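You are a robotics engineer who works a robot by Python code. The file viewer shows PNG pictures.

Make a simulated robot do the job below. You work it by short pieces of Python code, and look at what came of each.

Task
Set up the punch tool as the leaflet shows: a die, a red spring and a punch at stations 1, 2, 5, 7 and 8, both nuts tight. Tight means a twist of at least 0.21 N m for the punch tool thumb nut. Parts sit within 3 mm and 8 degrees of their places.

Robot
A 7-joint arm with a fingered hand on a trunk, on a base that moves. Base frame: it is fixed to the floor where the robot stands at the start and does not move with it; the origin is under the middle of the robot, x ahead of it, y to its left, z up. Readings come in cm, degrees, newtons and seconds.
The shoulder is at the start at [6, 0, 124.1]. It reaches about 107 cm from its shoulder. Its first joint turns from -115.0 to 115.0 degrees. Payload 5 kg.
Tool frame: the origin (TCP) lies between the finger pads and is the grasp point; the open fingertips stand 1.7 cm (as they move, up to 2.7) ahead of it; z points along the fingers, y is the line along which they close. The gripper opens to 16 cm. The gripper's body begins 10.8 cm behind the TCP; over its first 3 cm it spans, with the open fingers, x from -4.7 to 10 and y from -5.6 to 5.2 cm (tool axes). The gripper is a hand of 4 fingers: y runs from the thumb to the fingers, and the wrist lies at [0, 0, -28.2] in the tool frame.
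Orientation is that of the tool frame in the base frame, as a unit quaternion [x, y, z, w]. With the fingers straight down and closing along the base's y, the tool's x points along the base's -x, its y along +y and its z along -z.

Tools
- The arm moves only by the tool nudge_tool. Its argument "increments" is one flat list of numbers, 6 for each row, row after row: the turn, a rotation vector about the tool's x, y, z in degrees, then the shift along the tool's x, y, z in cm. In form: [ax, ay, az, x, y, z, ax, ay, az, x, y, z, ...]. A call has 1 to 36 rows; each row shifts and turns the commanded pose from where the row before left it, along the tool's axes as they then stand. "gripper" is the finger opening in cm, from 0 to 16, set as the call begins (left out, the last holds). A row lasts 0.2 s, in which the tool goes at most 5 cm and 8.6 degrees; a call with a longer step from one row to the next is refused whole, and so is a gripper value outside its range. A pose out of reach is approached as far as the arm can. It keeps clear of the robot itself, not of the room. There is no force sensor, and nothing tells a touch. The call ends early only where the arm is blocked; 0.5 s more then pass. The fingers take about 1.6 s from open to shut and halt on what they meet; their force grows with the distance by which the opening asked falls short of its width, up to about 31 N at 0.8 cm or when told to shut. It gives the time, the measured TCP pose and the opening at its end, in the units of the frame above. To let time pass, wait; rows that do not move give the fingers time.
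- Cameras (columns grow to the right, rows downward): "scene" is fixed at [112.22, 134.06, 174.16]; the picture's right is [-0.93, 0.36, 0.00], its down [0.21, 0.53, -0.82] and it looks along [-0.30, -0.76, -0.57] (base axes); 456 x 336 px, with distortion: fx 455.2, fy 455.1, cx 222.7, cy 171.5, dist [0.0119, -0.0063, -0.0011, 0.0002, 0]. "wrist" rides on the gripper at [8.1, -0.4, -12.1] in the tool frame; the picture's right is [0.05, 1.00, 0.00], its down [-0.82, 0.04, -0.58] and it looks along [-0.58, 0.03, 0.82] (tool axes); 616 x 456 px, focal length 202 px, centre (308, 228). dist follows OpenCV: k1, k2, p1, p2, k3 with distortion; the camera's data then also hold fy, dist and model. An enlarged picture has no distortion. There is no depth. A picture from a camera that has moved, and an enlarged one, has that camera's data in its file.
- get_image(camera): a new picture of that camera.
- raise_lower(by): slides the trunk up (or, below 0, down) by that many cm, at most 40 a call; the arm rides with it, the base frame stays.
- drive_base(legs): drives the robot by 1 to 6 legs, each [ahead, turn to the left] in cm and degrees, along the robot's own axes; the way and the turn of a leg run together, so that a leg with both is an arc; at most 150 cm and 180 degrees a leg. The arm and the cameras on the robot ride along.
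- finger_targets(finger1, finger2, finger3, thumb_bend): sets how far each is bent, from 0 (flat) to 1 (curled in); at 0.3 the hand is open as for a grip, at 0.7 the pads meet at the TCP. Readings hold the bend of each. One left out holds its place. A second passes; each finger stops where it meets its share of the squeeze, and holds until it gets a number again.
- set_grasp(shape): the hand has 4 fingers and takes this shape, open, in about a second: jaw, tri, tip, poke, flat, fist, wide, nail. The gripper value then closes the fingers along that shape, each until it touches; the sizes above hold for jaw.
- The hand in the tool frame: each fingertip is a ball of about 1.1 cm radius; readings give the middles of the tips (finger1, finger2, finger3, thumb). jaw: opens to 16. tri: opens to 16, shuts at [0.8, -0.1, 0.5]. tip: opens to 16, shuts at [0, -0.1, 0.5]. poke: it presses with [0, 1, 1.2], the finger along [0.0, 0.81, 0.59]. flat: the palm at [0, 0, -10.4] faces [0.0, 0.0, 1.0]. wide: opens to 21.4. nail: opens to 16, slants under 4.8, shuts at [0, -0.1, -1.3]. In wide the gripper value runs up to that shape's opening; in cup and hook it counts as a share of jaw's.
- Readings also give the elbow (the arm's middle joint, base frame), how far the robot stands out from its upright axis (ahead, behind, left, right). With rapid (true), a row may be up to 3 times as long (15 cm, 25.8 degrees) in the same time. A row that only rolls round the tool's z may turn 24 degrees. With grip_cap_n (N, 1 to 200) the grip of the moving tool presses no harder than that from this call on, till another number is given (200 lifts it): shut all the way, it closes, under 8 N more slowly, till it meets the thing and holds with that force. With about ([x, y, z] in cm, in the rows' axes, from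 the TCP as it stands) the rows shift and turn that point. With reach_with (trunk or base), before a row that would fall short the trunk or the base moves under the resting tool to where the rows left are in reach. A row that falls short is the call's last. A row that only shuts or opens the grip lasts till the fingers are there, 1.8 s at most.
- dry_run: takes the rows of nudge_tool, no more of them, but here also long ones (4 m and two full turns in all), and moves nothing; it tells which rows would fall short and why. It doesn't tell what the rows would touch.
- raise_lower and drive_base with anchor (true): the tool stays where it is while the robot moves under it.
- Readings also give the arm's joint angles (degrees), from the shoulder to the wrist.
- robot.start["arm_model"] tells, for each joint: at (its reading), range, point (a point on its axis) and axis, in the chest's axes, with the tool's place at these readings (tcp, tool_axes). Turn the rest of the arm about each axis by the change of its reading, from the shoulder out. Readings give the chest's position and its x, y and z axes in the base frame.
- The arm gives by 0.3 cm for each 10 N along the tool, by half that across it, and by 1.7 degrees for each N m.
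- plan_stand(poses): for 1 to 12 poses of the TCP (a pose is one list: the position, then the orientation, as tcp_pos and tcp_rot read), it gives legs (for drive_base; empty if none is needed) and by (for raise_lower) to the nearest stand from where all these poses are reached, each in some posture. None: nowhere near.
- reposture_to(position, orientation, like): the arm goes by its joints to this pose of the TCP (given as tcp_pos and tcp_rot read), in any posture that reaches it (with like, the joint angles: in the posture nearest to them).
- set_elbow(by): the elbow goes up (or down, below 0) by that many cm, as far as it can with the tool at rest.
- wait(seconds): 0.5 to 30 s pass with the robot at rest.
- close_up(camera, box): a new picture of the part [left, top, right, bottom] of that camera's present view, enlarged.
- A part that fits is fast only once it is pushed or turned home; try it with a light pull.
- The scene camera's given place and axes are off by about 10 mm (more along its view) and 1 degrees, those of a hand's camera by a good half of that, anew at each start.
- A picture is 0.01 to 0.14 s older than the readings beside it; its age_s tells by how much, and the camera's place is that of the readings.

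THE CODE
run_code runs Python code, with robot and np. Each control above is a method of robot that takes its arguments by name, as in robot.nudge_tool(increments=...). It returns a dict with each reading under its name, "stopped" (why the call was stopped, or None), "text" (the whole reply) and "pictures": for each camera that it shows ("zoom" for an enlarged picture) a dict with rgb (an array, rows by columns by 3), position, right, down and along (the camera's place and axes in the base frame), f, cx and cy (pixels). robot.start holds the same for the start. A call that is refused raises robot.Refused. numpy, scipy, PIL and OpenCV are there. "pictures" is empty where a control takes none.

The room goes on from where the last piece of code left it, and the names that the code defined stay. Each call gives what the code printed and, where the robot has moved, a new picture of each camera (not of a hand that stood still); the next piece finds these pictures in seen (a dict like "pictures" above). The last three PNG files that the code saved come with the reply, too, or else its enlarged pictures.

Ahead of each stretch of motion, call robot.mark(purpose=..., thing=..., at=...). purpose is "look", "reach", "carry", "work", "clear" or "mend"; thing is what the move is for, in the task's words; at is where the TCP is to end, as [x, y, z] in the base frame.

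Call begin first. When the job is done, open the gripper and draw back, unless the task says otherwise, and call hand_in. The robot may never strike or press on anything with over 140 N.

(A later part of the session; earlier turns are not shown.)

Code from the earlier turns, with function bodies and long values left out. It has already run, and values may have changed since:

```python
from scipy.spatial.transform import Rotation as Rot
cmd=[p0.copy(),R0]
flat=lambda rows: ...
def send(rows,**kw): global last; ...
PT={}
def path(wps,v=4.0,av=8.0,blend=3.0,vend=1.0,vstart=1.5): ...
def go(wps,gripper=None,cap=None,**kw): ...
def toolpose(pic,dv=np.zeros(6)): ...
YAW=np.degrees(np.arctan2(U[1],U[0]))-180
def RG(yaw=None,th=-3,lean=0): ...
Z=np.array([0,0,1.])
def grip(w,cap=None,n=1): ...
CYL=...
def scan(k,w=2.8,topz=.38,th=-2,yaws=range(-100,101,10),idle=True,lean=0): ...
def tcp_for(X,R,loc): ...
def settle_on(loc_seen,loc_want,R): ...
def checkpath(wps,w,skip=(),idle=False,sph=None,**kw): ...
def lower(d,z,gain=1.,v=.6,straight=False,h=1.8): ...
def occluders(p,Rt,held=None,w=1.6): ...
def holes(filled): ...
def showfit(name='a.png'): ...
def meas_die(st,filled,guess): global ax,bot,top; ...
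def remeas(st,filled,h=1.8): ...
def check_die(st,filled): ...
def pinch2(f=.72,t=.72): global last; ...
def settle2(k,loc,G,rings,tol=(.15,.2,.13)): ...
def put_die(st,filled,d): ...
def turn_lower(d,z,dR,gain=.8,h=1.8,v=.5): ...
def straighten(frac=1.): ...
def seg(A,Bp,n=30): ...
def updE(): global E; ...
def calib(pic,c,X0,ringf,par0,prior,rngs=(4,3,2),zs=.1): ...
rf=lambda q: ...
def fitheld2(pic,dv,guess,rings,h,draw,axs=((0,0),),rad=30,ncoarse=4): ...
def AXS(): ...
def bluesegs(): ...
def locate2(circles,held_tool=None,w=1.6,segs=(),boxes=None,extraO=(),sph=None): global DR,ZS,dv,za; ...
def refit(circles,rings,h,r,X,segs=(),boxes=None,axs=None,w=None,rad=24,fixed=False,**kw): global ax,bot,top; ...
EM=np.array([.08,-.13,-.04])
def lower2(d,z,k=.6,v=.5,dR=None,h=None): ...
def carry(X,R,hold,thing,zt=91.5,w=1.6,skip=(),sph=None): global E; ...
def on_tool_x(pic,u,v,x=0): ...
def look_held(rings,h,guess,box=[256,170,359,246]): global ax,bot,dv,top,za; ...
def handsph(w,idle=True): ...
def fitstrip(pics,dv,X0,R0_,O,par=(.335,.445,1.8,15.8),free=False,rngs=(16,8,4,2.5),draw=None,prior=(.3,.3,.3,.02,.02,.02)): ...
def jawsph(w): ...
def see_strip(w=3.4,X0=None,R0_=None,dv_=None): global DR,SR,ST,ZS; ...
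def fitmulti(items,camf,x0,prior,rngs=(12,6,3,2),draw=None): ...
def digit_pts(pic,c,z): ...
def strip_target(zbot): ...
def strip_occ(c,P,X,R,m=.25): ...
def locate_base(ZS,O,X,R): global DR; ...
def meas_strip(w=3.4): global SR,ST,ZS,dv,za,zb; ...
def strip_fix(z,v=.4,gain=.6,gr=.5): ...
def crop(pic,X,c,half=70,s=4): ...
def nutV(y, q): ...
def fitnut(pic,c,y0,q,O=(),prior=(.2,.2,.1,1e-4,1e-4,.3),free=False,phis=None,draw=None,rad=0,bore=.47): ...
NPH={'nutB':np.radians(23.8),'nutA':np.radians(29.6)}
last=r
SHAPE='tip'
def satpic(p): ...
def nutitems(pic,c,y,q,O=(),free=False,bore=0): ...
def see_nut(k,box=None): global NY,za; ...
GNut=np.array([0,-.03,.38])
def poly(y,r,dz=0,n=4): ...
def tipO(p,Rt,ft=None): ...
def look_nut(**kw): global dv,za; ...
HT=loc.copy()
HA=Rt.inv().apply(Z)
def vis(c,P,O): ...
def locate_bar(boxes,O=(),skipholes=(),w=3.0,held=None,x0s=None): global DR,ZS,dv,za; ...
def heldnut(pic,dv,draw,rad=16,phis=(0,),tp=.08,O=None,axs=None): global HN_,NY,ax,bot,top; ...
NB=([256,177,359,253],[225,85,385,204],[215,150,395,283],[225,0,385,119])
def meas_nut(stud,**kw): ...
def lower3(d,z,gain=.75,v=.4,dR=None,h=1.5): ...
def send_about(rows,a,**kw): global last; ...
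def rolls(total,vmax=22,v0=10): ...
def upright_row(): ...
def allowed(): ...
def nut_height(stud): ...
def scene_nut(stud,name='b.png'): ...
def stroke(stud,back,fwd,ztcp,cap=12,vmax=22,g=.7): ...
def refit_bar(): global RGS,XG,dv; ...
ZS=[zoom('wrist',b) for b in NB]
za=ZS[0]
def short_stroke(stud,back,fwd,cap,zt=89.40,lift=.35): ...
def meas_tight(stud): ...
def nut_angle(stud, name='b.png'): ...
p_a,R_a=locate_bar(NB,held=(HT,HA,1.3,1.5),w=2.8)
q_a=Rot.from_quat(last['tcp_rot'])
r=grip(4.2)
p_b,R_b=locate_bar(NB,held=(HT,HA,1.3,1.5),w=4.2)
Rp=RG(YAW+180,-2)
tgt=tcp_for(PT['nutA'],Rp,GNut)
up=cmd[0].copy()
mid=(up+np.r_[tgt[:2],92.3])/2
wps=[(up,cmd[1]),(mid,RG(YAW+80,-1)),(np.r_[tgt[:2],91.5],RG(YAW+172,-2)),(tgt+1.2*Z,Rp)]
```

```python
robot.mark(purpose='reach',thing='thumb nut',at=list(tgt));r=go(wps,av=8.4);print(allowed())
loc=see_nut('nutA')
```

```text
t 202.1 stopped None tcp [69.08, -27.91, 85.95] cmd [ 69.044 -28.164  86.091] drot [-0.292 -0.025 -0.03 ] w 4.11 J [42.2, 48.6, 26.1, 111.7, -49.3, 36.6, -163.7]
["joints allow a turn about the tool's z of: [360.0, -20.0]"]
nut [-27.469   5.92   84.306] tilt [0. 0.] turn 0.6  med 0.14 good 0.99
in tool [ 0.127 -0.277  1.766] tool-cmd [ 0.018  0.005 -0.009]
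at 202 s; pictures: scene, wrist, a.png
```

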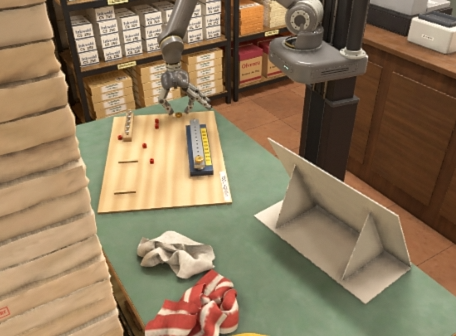

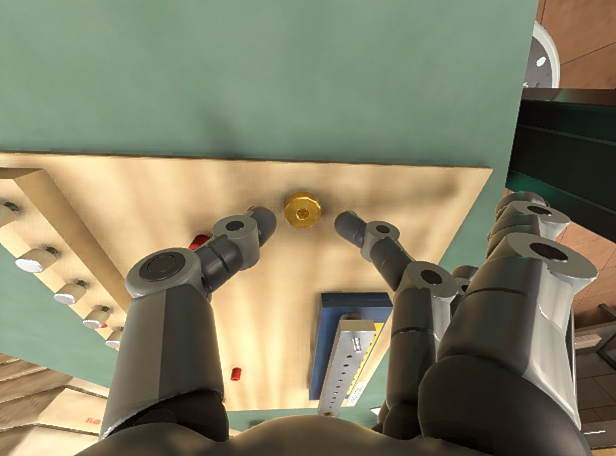

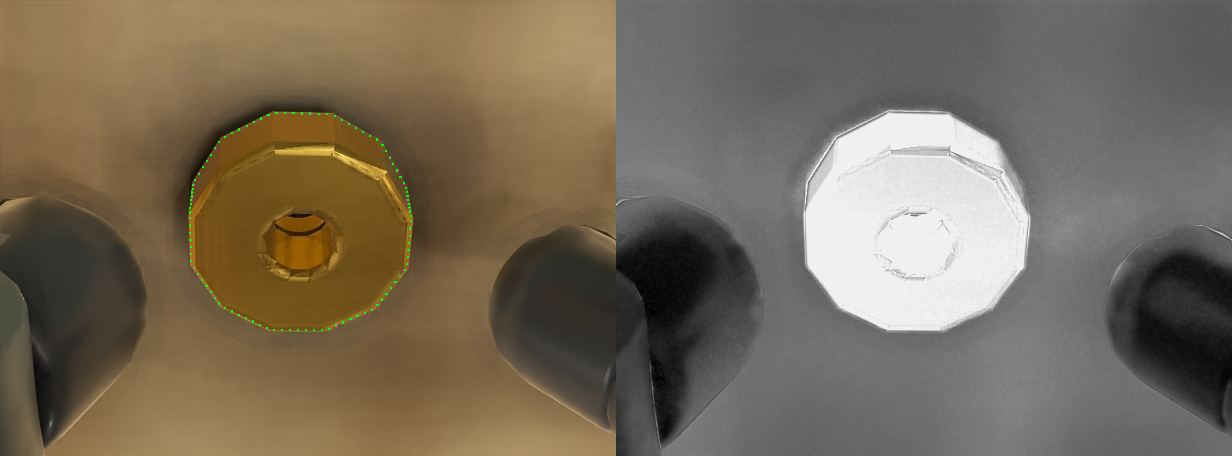

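```python
robot.mark(purpose='reach',thing='thumb nut',at=list(tgt))
settle_on(GNut+(loc-GNut)*[.8,.8,.93],GNut,cmd[1]);loc=see_nut('nutA')
```

```text
t 202.7 stopped None tcp [69.21, -28.22, 84.87] cmd [ 69.165 -28.302  84.796] drot [-0.131 -0.046 -0.031] w 4.12 J [41.6, 50.1, 25.2, 111.0, -49.8, 35.4, -162.8]
nut [-27.447   5.797  84.395] tilt [-0.  0.] turn 0.4  med 0.17 good 0.99
in tool [-0.018 -0.051  0.519] tool-cmd [-0.084  0.014  0.119]
at 203 s; pictures: scene, wrist, a.png
```

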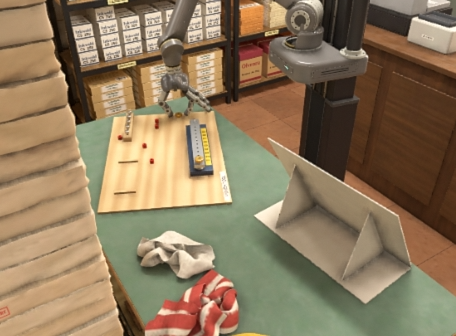

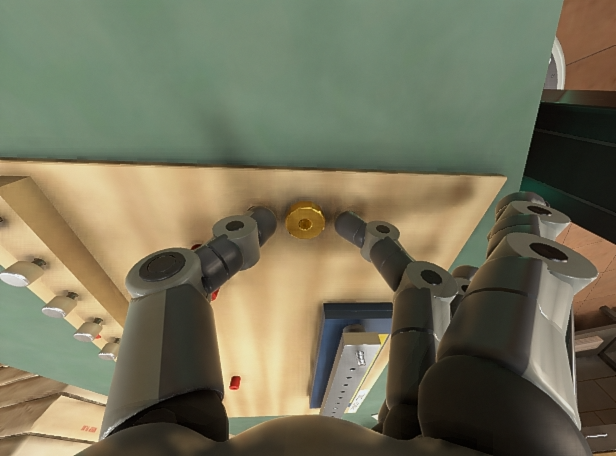

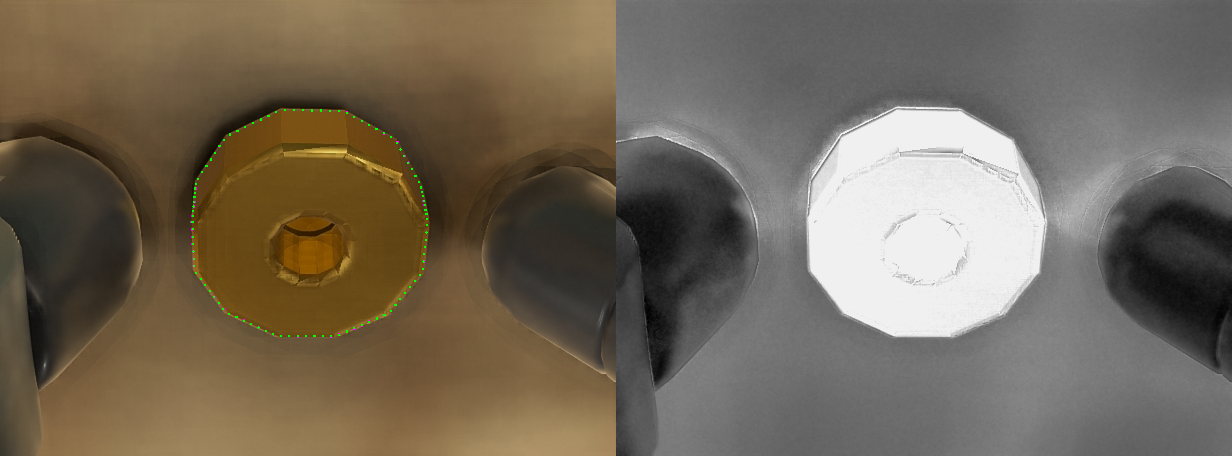

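```python
p,Rt=toolpose(za);HA=Rt.inv().apply(Z);HN_=Rt.inv().apply([np.cos(NY[5]),np.sin(NY[5]),0])
send([[0,0,0,0,0,.12]]);HT=loc-[0,0,.12]
grip(0,10)
look_nut(rad=16)
```

```text
t 203.1 stopped None tcp [69.24, -28.24, 84.84] cmd [ 69.161 -28.301  84.676] drot [ 0.03  -0.067 -0.031] w 4.11 J [41.6, 50.1, 25.1, 111.0, -49.9, 35.1, -162.7]
t 205.0 stopped None tcp [69.35, -28.29, 84.8] cmd [ 69.161 -28.301  84.676] drot [ 0.443 -0.038 -0.122] w 2.49 J [41.6, 50.0, 25.1, 111.1, -50.0, 34.7, -162.5]
[[3.01, 11.32, -0.59], [0.05, 2.31, 0.58], [-3.0, 11.35, -0.65], [0.01, -2.41, 0.37]] [0.12, 0.64, 0.1, 0.64]
nut top [-27.483   5.986  84.408] tilt [-0.806 -1.271] turn 0.4 in hand 14.7 in tool [-0.062  0.023  0.514] med 0.14 good 0.76
at 205 s; pictures: scene, wrist, a.png
```

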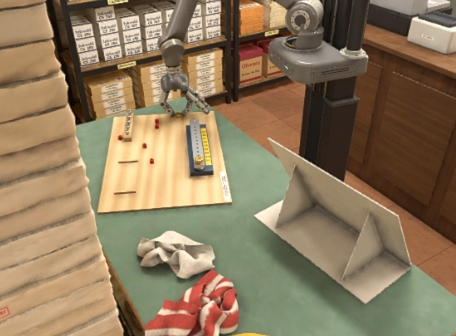

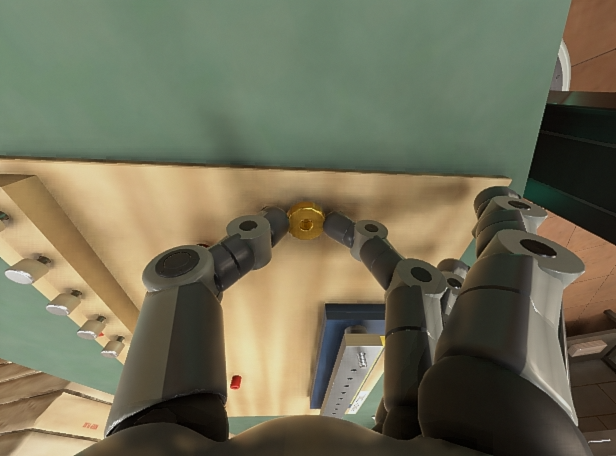

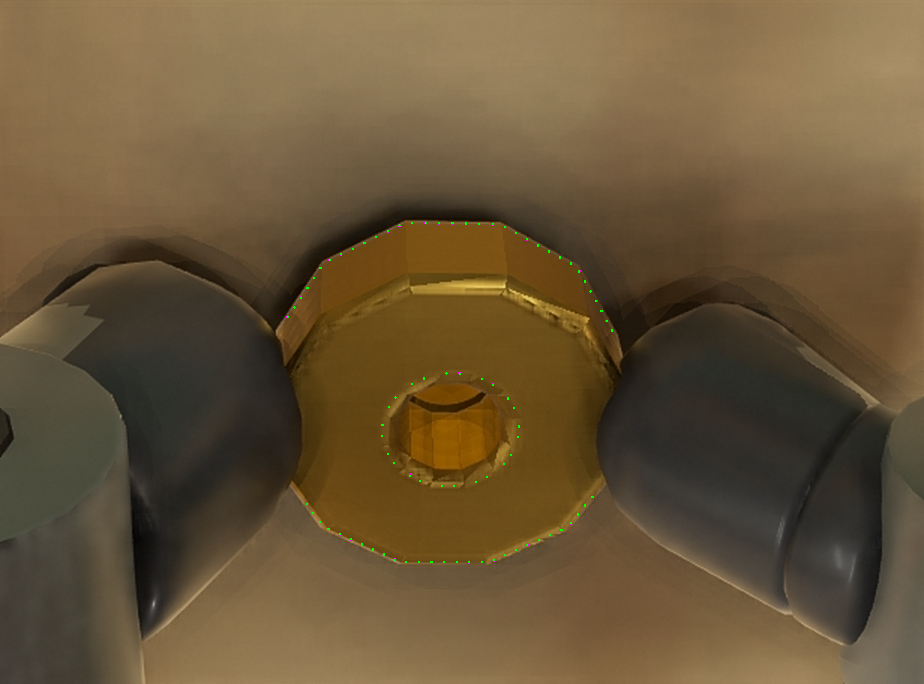

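```python
HA=Rot.from_euler('x',2,degrees=True).apply([0,0,-1]);print(HT,HA)
Rn=RG(YAW+180,-1)
r=carry(PT['studR']+.6*Z,Rn,HT-1.5*HA,'thumb nut',zt=91.8,w=2.8,skip=('nutA',));print(allowed())
CYL.pop('nutA')
d=meas_nut('studR',rad=24,phis=(0,))
```

```text
[-0.062  0.023  0.514] [ 0.     0.035 -0.999]
path clearance (1.82, 'studR', 8) every row is in reach
t 207.2 stopped None tcp [66.93, -13.7, 91.55] cmd [ 66.903 -13.719  91.51 ] drot [-0.328 -0.153  0.129] w 2.3 J [32.9, 38.5, 33.4, 123.7, -50.4, 35.7, -143.6]
["joints allow a turn about the tool's z of: [360.0, -40.0]"]
locate [0.098 0.346 0.144] [0.149 0.039 0.057] med 0.32 good 0.93 n 21 tool-cmd [0.14  0.021 0.072]
nut top [-13.873  -0.104  91.071] tilt [-0.713 -2.93 ] turn 0.3 in hand 14.8 in tool [-0.026  0.114  0.515] med 0.22 good 0.77
foot - stud top [ 0.145 -0.028  0.716]
at 207 s; pictures: scene, wrist, a.png
```

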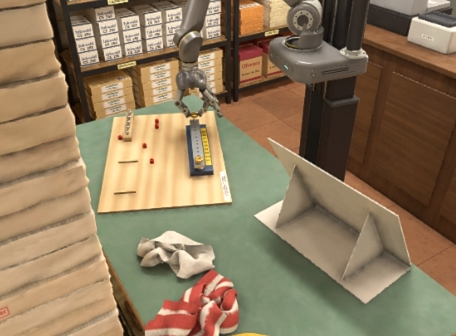

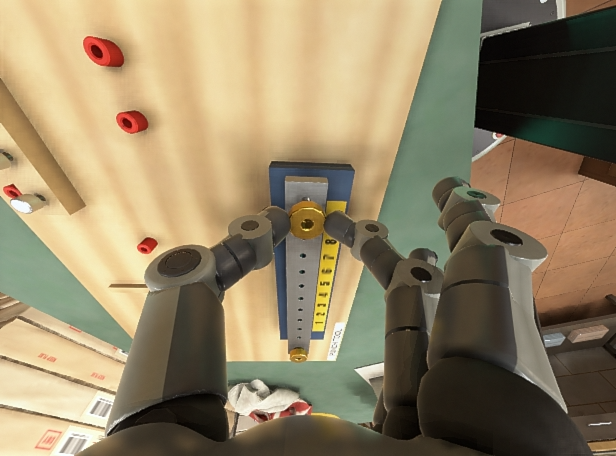

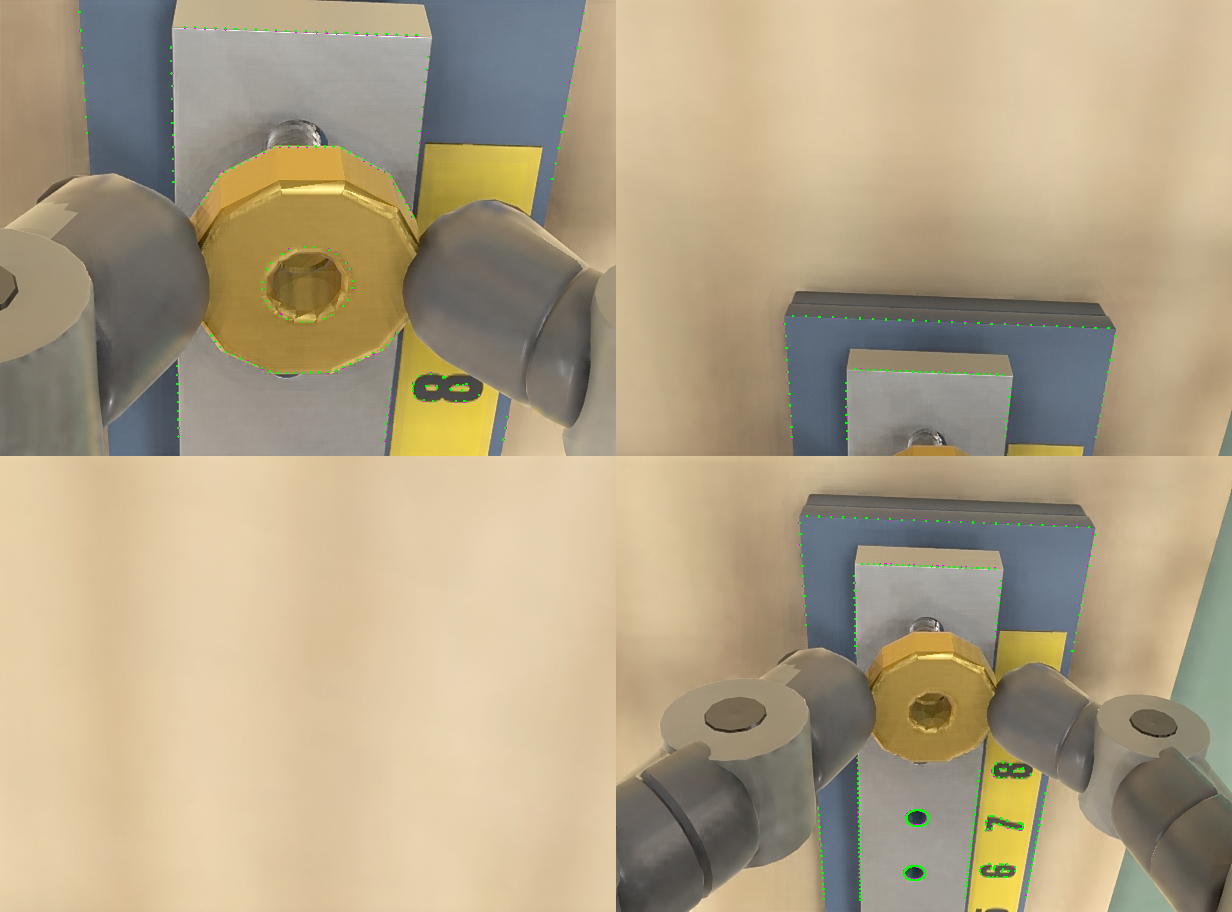

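```python
robot.mark(purpose='carry',thing='thumb nut',at=[*PT['studR'][:2],90.0])
lower3(d,.12,gain=.8,dR=straighten(.5));d=meas_nut('studR',rad=16,phis=(0,))
```

```text
t 207.9 stopped None tcp [66.98, -13.86, 90.79] cmd [ 66.947 -13.838  90.914] drot [ 0.035 -0.2   -0.037] w 2.3 J [32.5, 39.9, 32.9, 122.6, -50.6, 36.8, -144.3]
locate [ 0.047  0.242 -0.018] [ 0.106 -0.006 -0.115] med 0.27 good 0.90 n 19 tool-cmd [ 0.094 -0.065 -0.031]
nut top [-14.066  -0.065  90.36 ] tilt [-0.447 -1.948] turn 0.3 in hand 14.7 in tool [-0.034  0.116  0.528] med 0.19 good 0.76
foot - stud top [-0.054 -0.014  0.004]
at 208 s; pictures: scene, wrist, a.png
```

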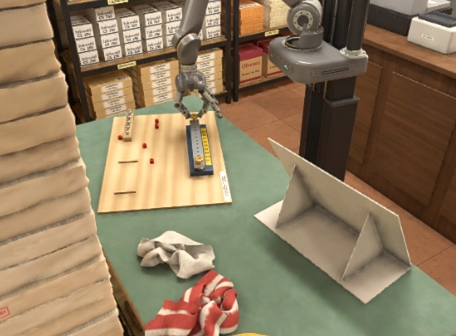

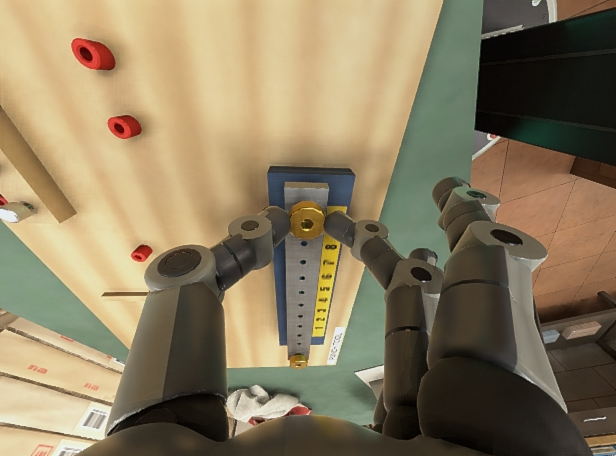

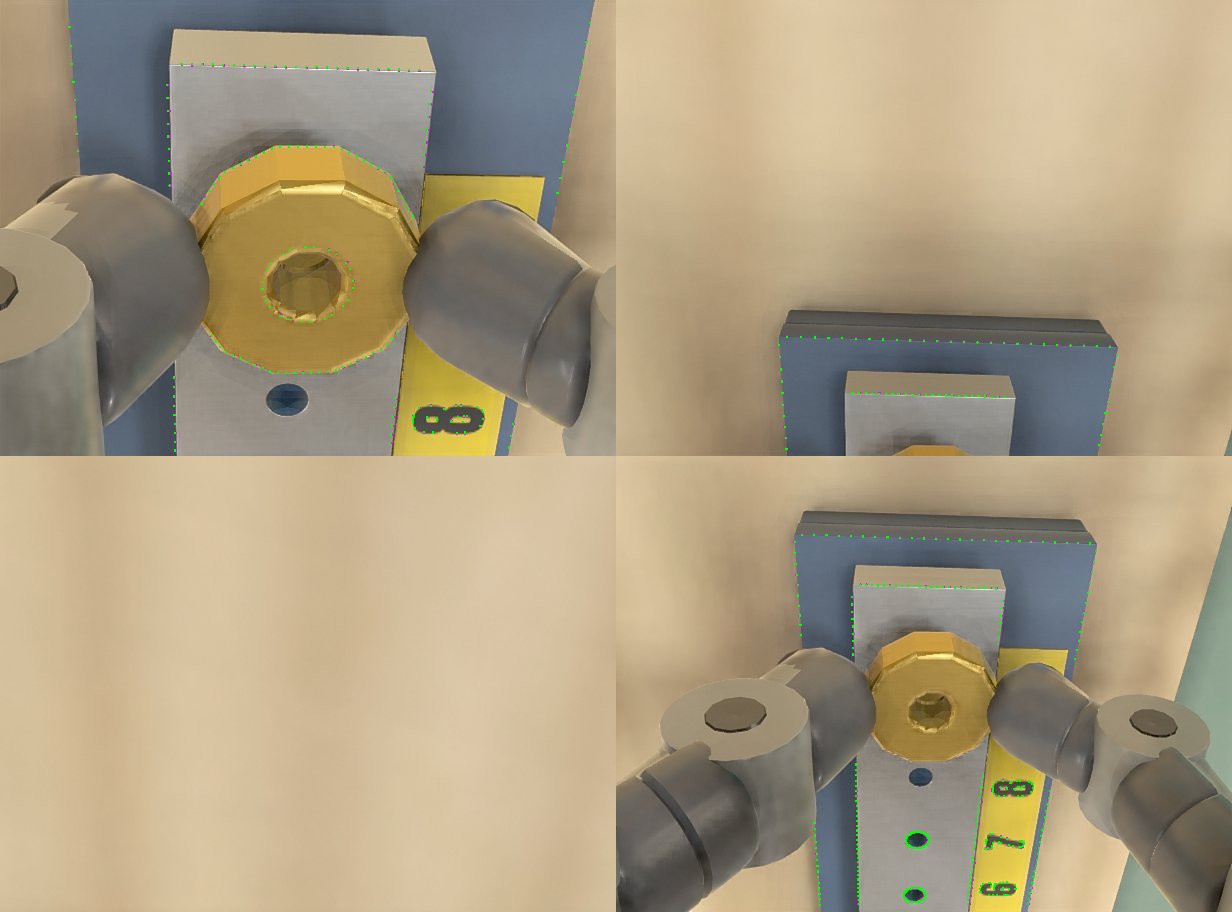

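```python
lower3(d,-.82,gain=.6);d=meas_nut('studR',rad=16,phis=(0,));nut_height('studR');scene_nut('studR')
```

```text
t 208.9 stopped None tcp [67.06, -13.79, 90.09] cmd [ 66.963 -13.808  90.089] drot [ 0.035 -0.196 -0.198] w 2.29 J [31.8, 40.8, 32.1, 122.3, -51.3, 35.9, -143.4]
locate [-0.062  0.064  0.103] [ 0.087 -0.039 -0.068] med 0.30 good 0.88 n 21 tool-cmd [ 0.128  0.019 -0.019]
nut top [-13.943  -0.033  89.538] tilt [-1.429 -0.953] turn 0.1 in hand 15.0 in tool [-0.034  0.106  0.538] med 0.29 good 0.74
foot - stud top [ 0.094 -0.009 -0.819]
on axis: gap under nut 0.495 side [-0.002 -0.025] med 0.38 good 0.89
at 209 s; pictures: scene, wrist, a.png, b.png
```

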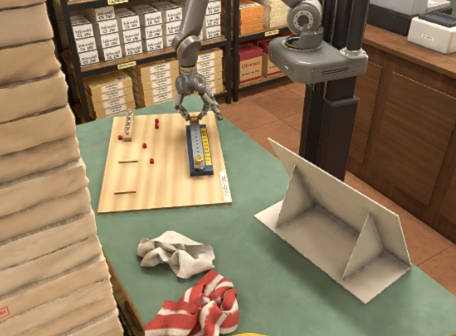

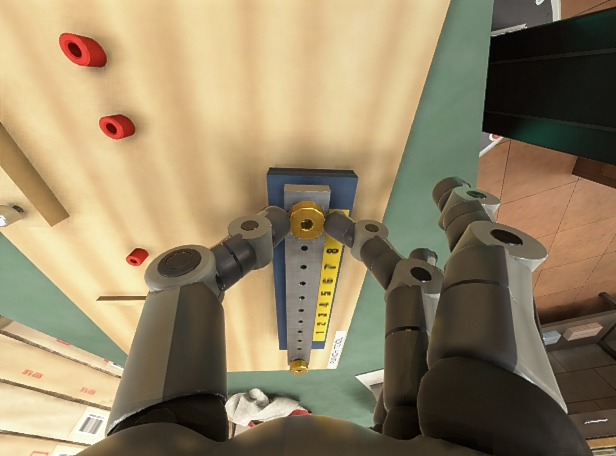

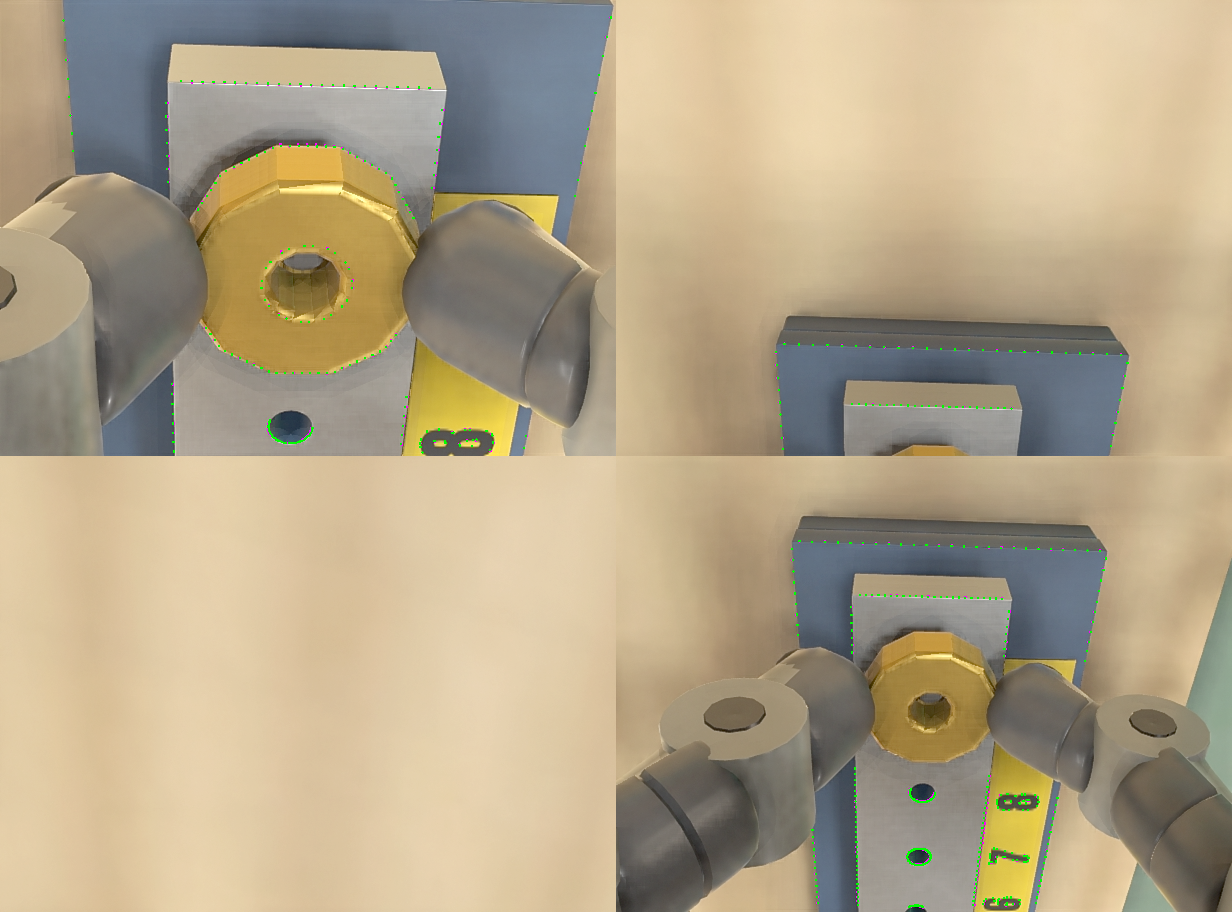

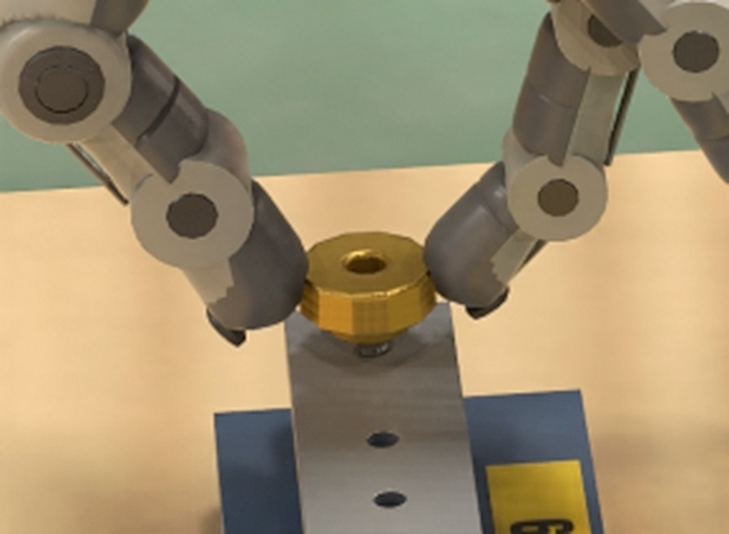

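```python
robot.mark(purpose='work',thing='thumb nut',at=[*PT['studR'][:2],89.9])
A=np.array([-.02,.04,1.0]);ur=upright_row();print(ur)
ur[5]=.2
r=send_about([ur]+rolls(360,20),A);print(allowed(),r['fingertips'])
d=meas_nut('studR',rad=24,phis=(0,-10,10));nut_height('studR');scene_nut('studR')
```

```text
[np.float64(2.465141682573373), np.float64(-0.35671297778467875), np.float64(0.0), 0, 0, 0]
t 213.4 stopped None tcp [67.0, -13.75, 89.93] cmd [ 66.912 -13.802  89.892] drot [ 0.022  0.161 -0.033] w 2.25 J [-39.4, 48.7, -49.1, 124.5, 53.1, 45.1, 125.1]
["joints allow a turn about the tool's z of: [60.0, -360.0]"] [[3.05, 9.45, 0.47], [0.05, 2.31, 0.58], [-3.0, 9.84, 0.39], [-0.05, -2.43, 0.54]]
locate [ 0.058  0.025 -0.049] [ 0.135  0.052 -0.023] med 0.33 good 0.93 n 20 tool-cmd [ 0.084 -0.01   0.028]
nut top [-13.939  -0.021  89.426] tilt [-0.393 -0.375] turn 1.8 in hand 13.3 in tool [-0.083  0.029  0.495] med 0.13 good 0.73
foot - stud top [ 0.071 -0.011 -0.931]
on axis: gap under nut 0.362 side [ 0.    -0.019] med 0.48 good 0.98
at 213 s; pictures: scene, wrist, a.png, b.png
```

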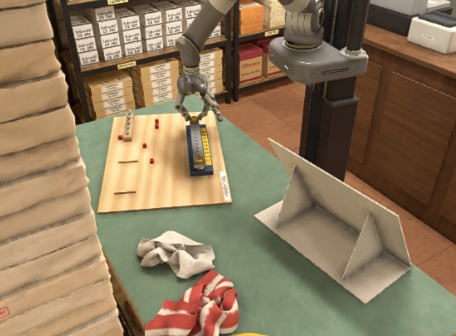

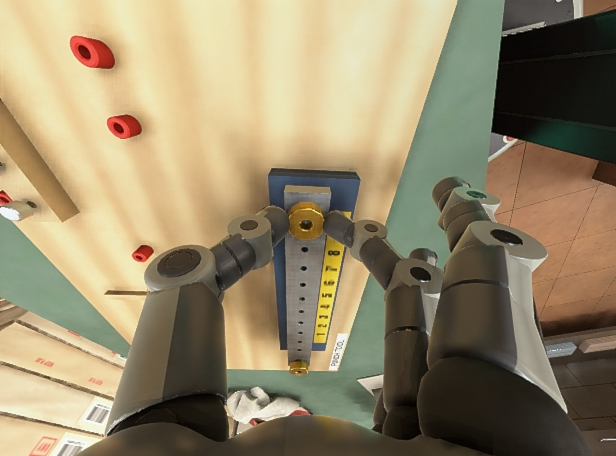

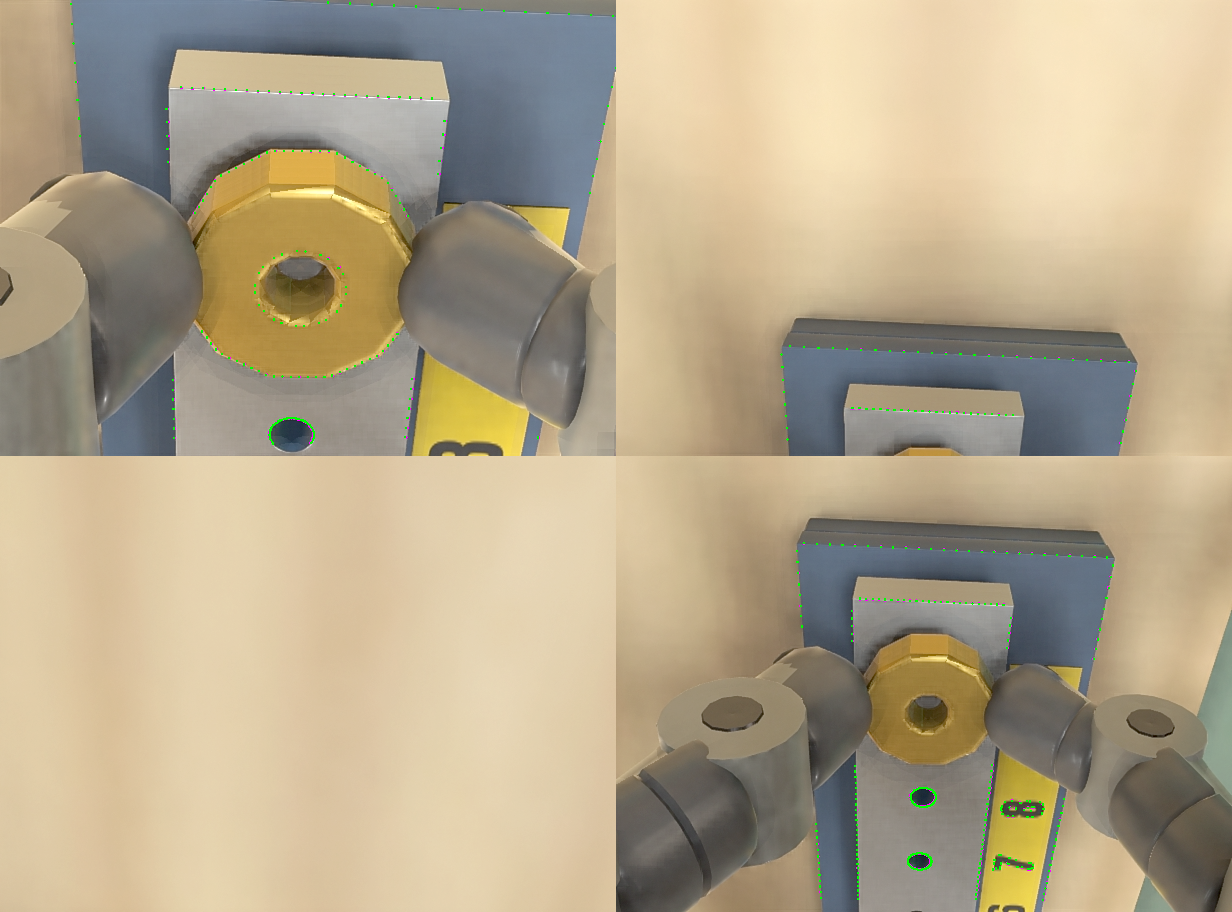

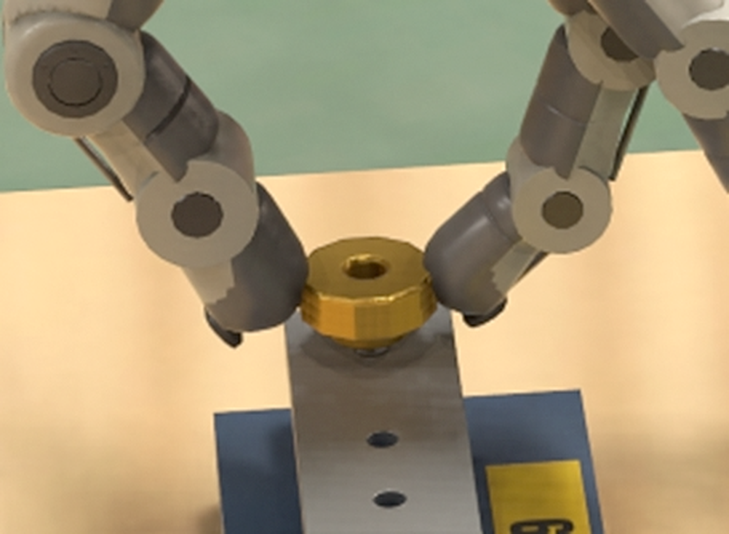

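```python
stroke('studR',360,360,89.78)
d=meas_nut('studR',rad=24,phis=(0,-10,10));nut_height('studR');scene_nut('studR')
```

```text
t 218.2 stopped None tcp [66.94, -13.83, 89.72] cmd [ 66.856 -13.767  89.752] drot [ 0.071 -0.091 -0.285] w 4.25 J [31.3, 40.1, 31.3, 124.7, -54.9, 31.7, -137.6]
t 223.4 stopped None tcp [66.96, -13.73, 89.67] cmd [ 66.856 -13.767  89.752] drot [-0.251 -0.049  0.288] w 2.44 J [-38.9, 49.0, -48.5, 124.4, 53.6, 44.9, 125.0]
["joints allow a turn about the tool's z of: [60.0, -360.0]"] [[2.94, 9.95, 0.34], [0.01, 2.17, 0.72], [-3.02, 9.9, 0.29], [-0.04, -2.58, 0.3]]
locate [0.059 0.054 0.199] [ 0.037  0.044 -0.022] med 0.31 good 0.93 n 18 tool-cmd [ 0.037 -0.052 -0.188]
nut top [-13.936  -0.009  89.288] tilt [-0.91   0.347] turn 2.9 in hand 12.2 in tool [-0.119 -0.081  0.275] med 0.18 good 0.75
foot - stud top [ 0.087 -0.018 -1.069]
on axis: gap under nut 0.237 side [ 0.001 -0.008] med 0.52 good 0.97
at 223 s; pictures: scene, wrist, a.png, b.png
```

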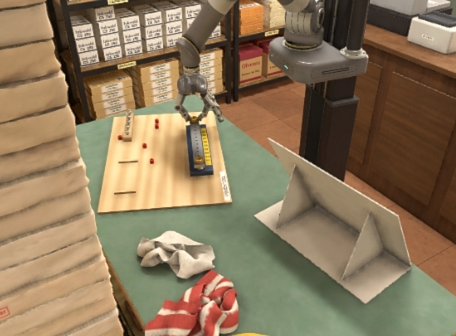

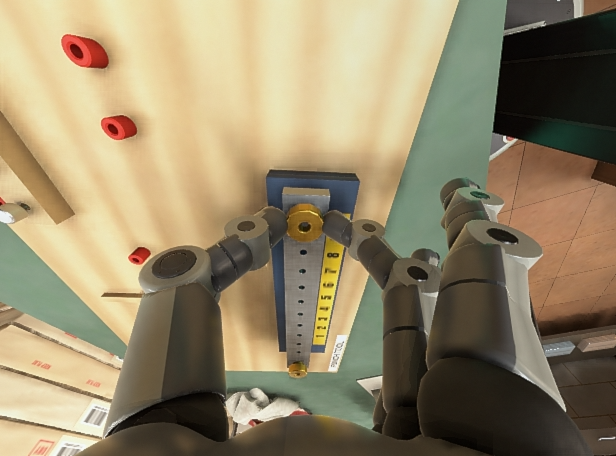

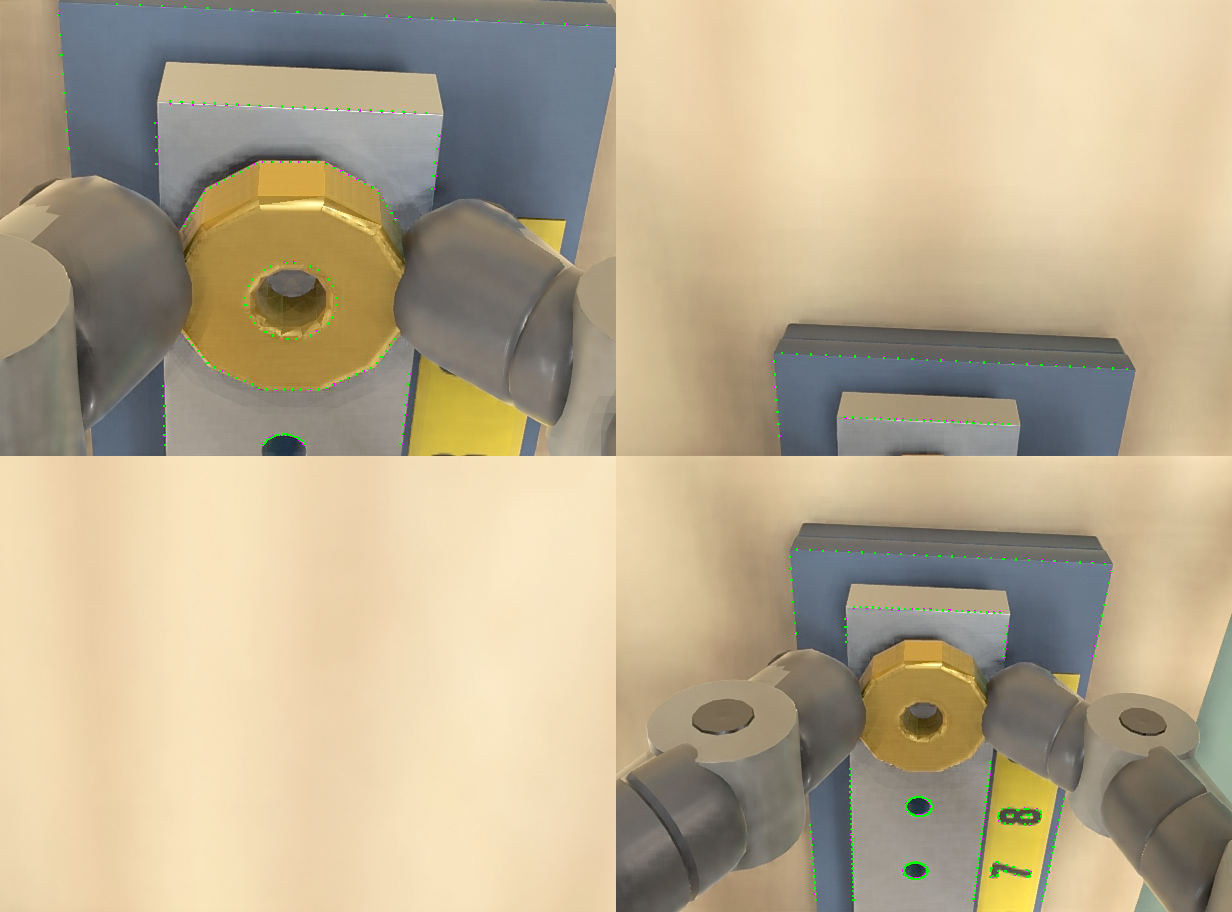

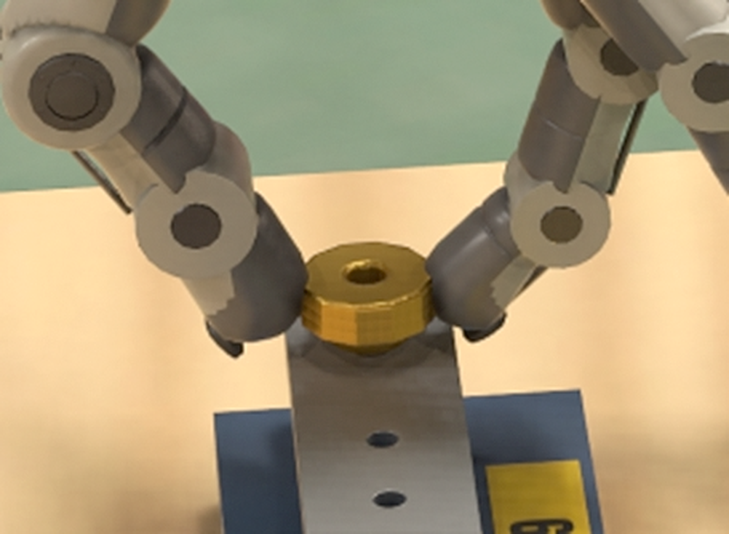

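```python
def stroke2(stud,back,fwd,zc,cap=12,vmax=22):
    A=np.array([0,-.08,0]);robot.mark(purpose='work',thing='thumb nut',at=[*PT[stud][:2],zc])
    dlt=np.r_[PT[stud][:2],zc]-np.array([.06,.0,0])-cmd[0]-cmd[1].apply(A);sh=cmd[1].inv().apply(dlt)
    send_about([[0]*6,[0,0,0,*sh]]+rolls(-back,24,12),A,gripper=4.2)
    r=send_about([[0]*6]+rolls(fwd,vmax),A,gripper=0,grip_cap_n=cap);print(allowed(),r['fingertips']);return r
stroke2('studR',360,360,89.72)
d=meas_nut('studR',rad=24,phis=(0,-10,10));nut_height('studR');scene_nut('studR')
```

```text
t 228.3 stopped None tcp [66.92, -13.9, 89.65] cmd [ 66.856 -13.767  89.72 ] drot [-0.048  0.252 -0.194] w 4.34 J [31.1, 40.2, 31.1, 124.4, -55.1, 31.8, -137.5]
t 233.6 stopped None tcp [66.96, -13.79, 89.61] cmd [ 66.856 -13.767  89.72 ] drot [-0.181 -0.14   0.219] w 2.44 J [-39.1, 49.1, -48.9, 124.4, 53.6, 45.5, 124.4]
["joints allow a turn about the tool's z of: [60.0, -360.0]"] [[2.94, 9.4, 0.48], [-0.01, 2.09, 0.59], [-3.02, 9.86, 0.33], [-0.09, -2.53, 0.38]]
locate [0.079 0.084 0.165] [ 0.067  0.083 -0.108] med 0.33 good 0.92 n 18 tool-cmd [ 0.078 -0.091 -0.155]
nut top [-14.004   0.037  89.201] tilt [-3.051  3.624] turn 3.4 in hand 11.6 in tool [-0.076 -0.078  0.364] med 0.25 good 0.74
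foot - stud top [ 0.075 -0.058 -1.151]
on axis: gap under nut 0.094 side [0.001 0.034] med 0.72 good 0.60
at 234 s; pictures: scene, wrist, a.png, b.png
```

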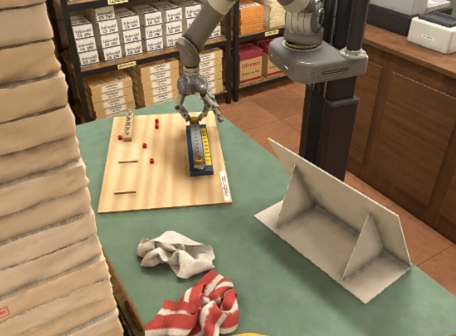

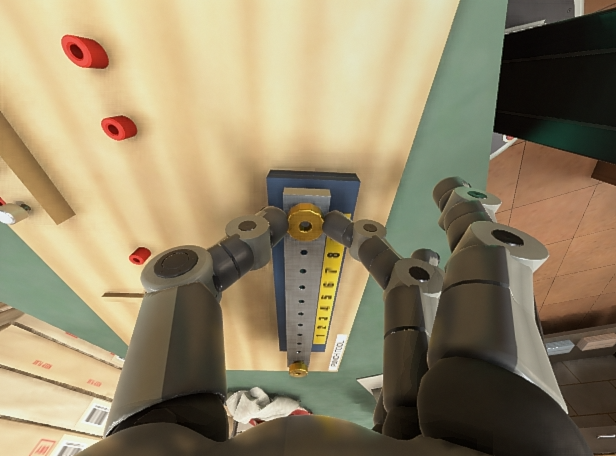

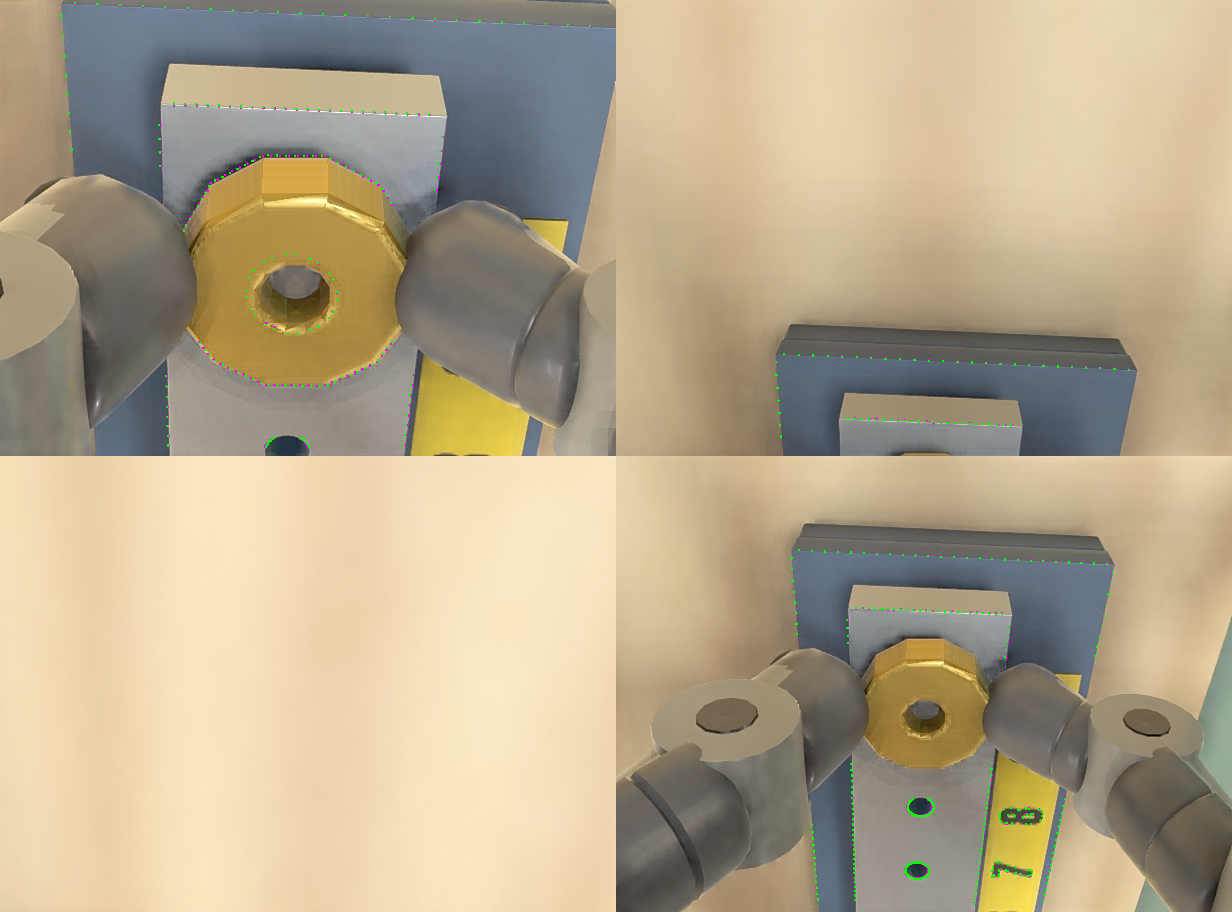

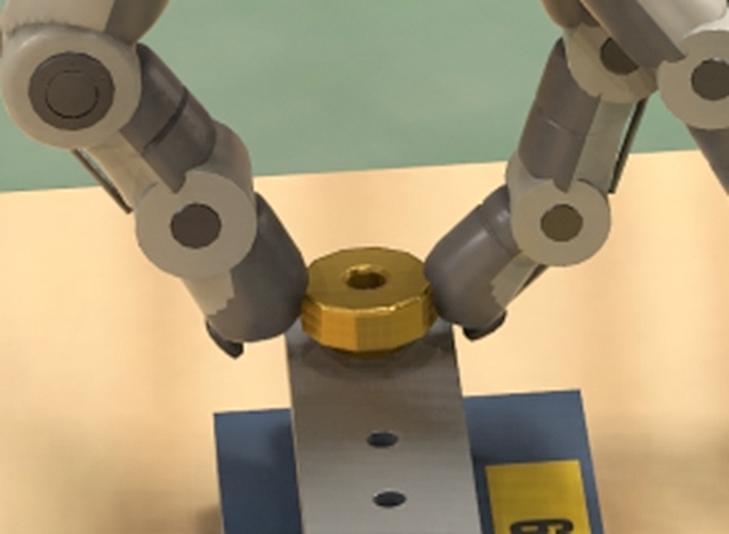

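```python
HA=np.array([0,0,-1.])
stroke2('studR',387,387,89.70,cap=13)
d=meas_nut('studR',rad=24,phis=(0,-10,10),tp=.01);nut_height('studR');zb0,y0=nut_angle('studR')
```

```text
t 238.8 stopped None tcp [66.95, -13.79, 89.59] cmd [ 66.855 -13.804  89.7  ] drot [ 0.145  0.178 -0.488] w 4.22 J [35.1, 41.8, 35.7, 124.6, -60.9, 34.3, -161.4]
t 244.1 stopped None tcp [66.91, -13.67, 89.64] cmd [ 66.856 -13.767  89.7  ] drot [-0.048  0.251  0.288] w 2.39 J [-39.2, 48.9, -48.7, 124.6, 53.8, 44.7, 125.0]
["joints allow a turn about the tool's z of: [60.0, -360.0]"] [[3.02, 9.82, 0.43], [0.07, 2.03, 0.59], [-3.0, 9.55, 0.35], [0.02, -2.43, 0.39]]
locate [0.184 0.09  0.102] [ 0.04   0.053 -0.151] med 0.32 good 0.89 n 19 tool-cmd [ 0.023 -0.05  -0.083]
nut top [-14.044   0.023  89.165] tilt [-0.886  0.829] turn 5.8 in hand 9.2 in tool [-0.013 -0.127  0.452] med 0.23 good 0.71
foot - stud top [-0.021  0.001 -1.192]
on axis: gap under nut -0.027 side [-0.     0.021] med 0.56 good 0.82
nut [-13.947  -0.052  89.136] tilt [-0. -0.] turn 4.6  med 0.33 good 0.90
at 244 s; pictures: scene, wrist, a.png, b.png
```

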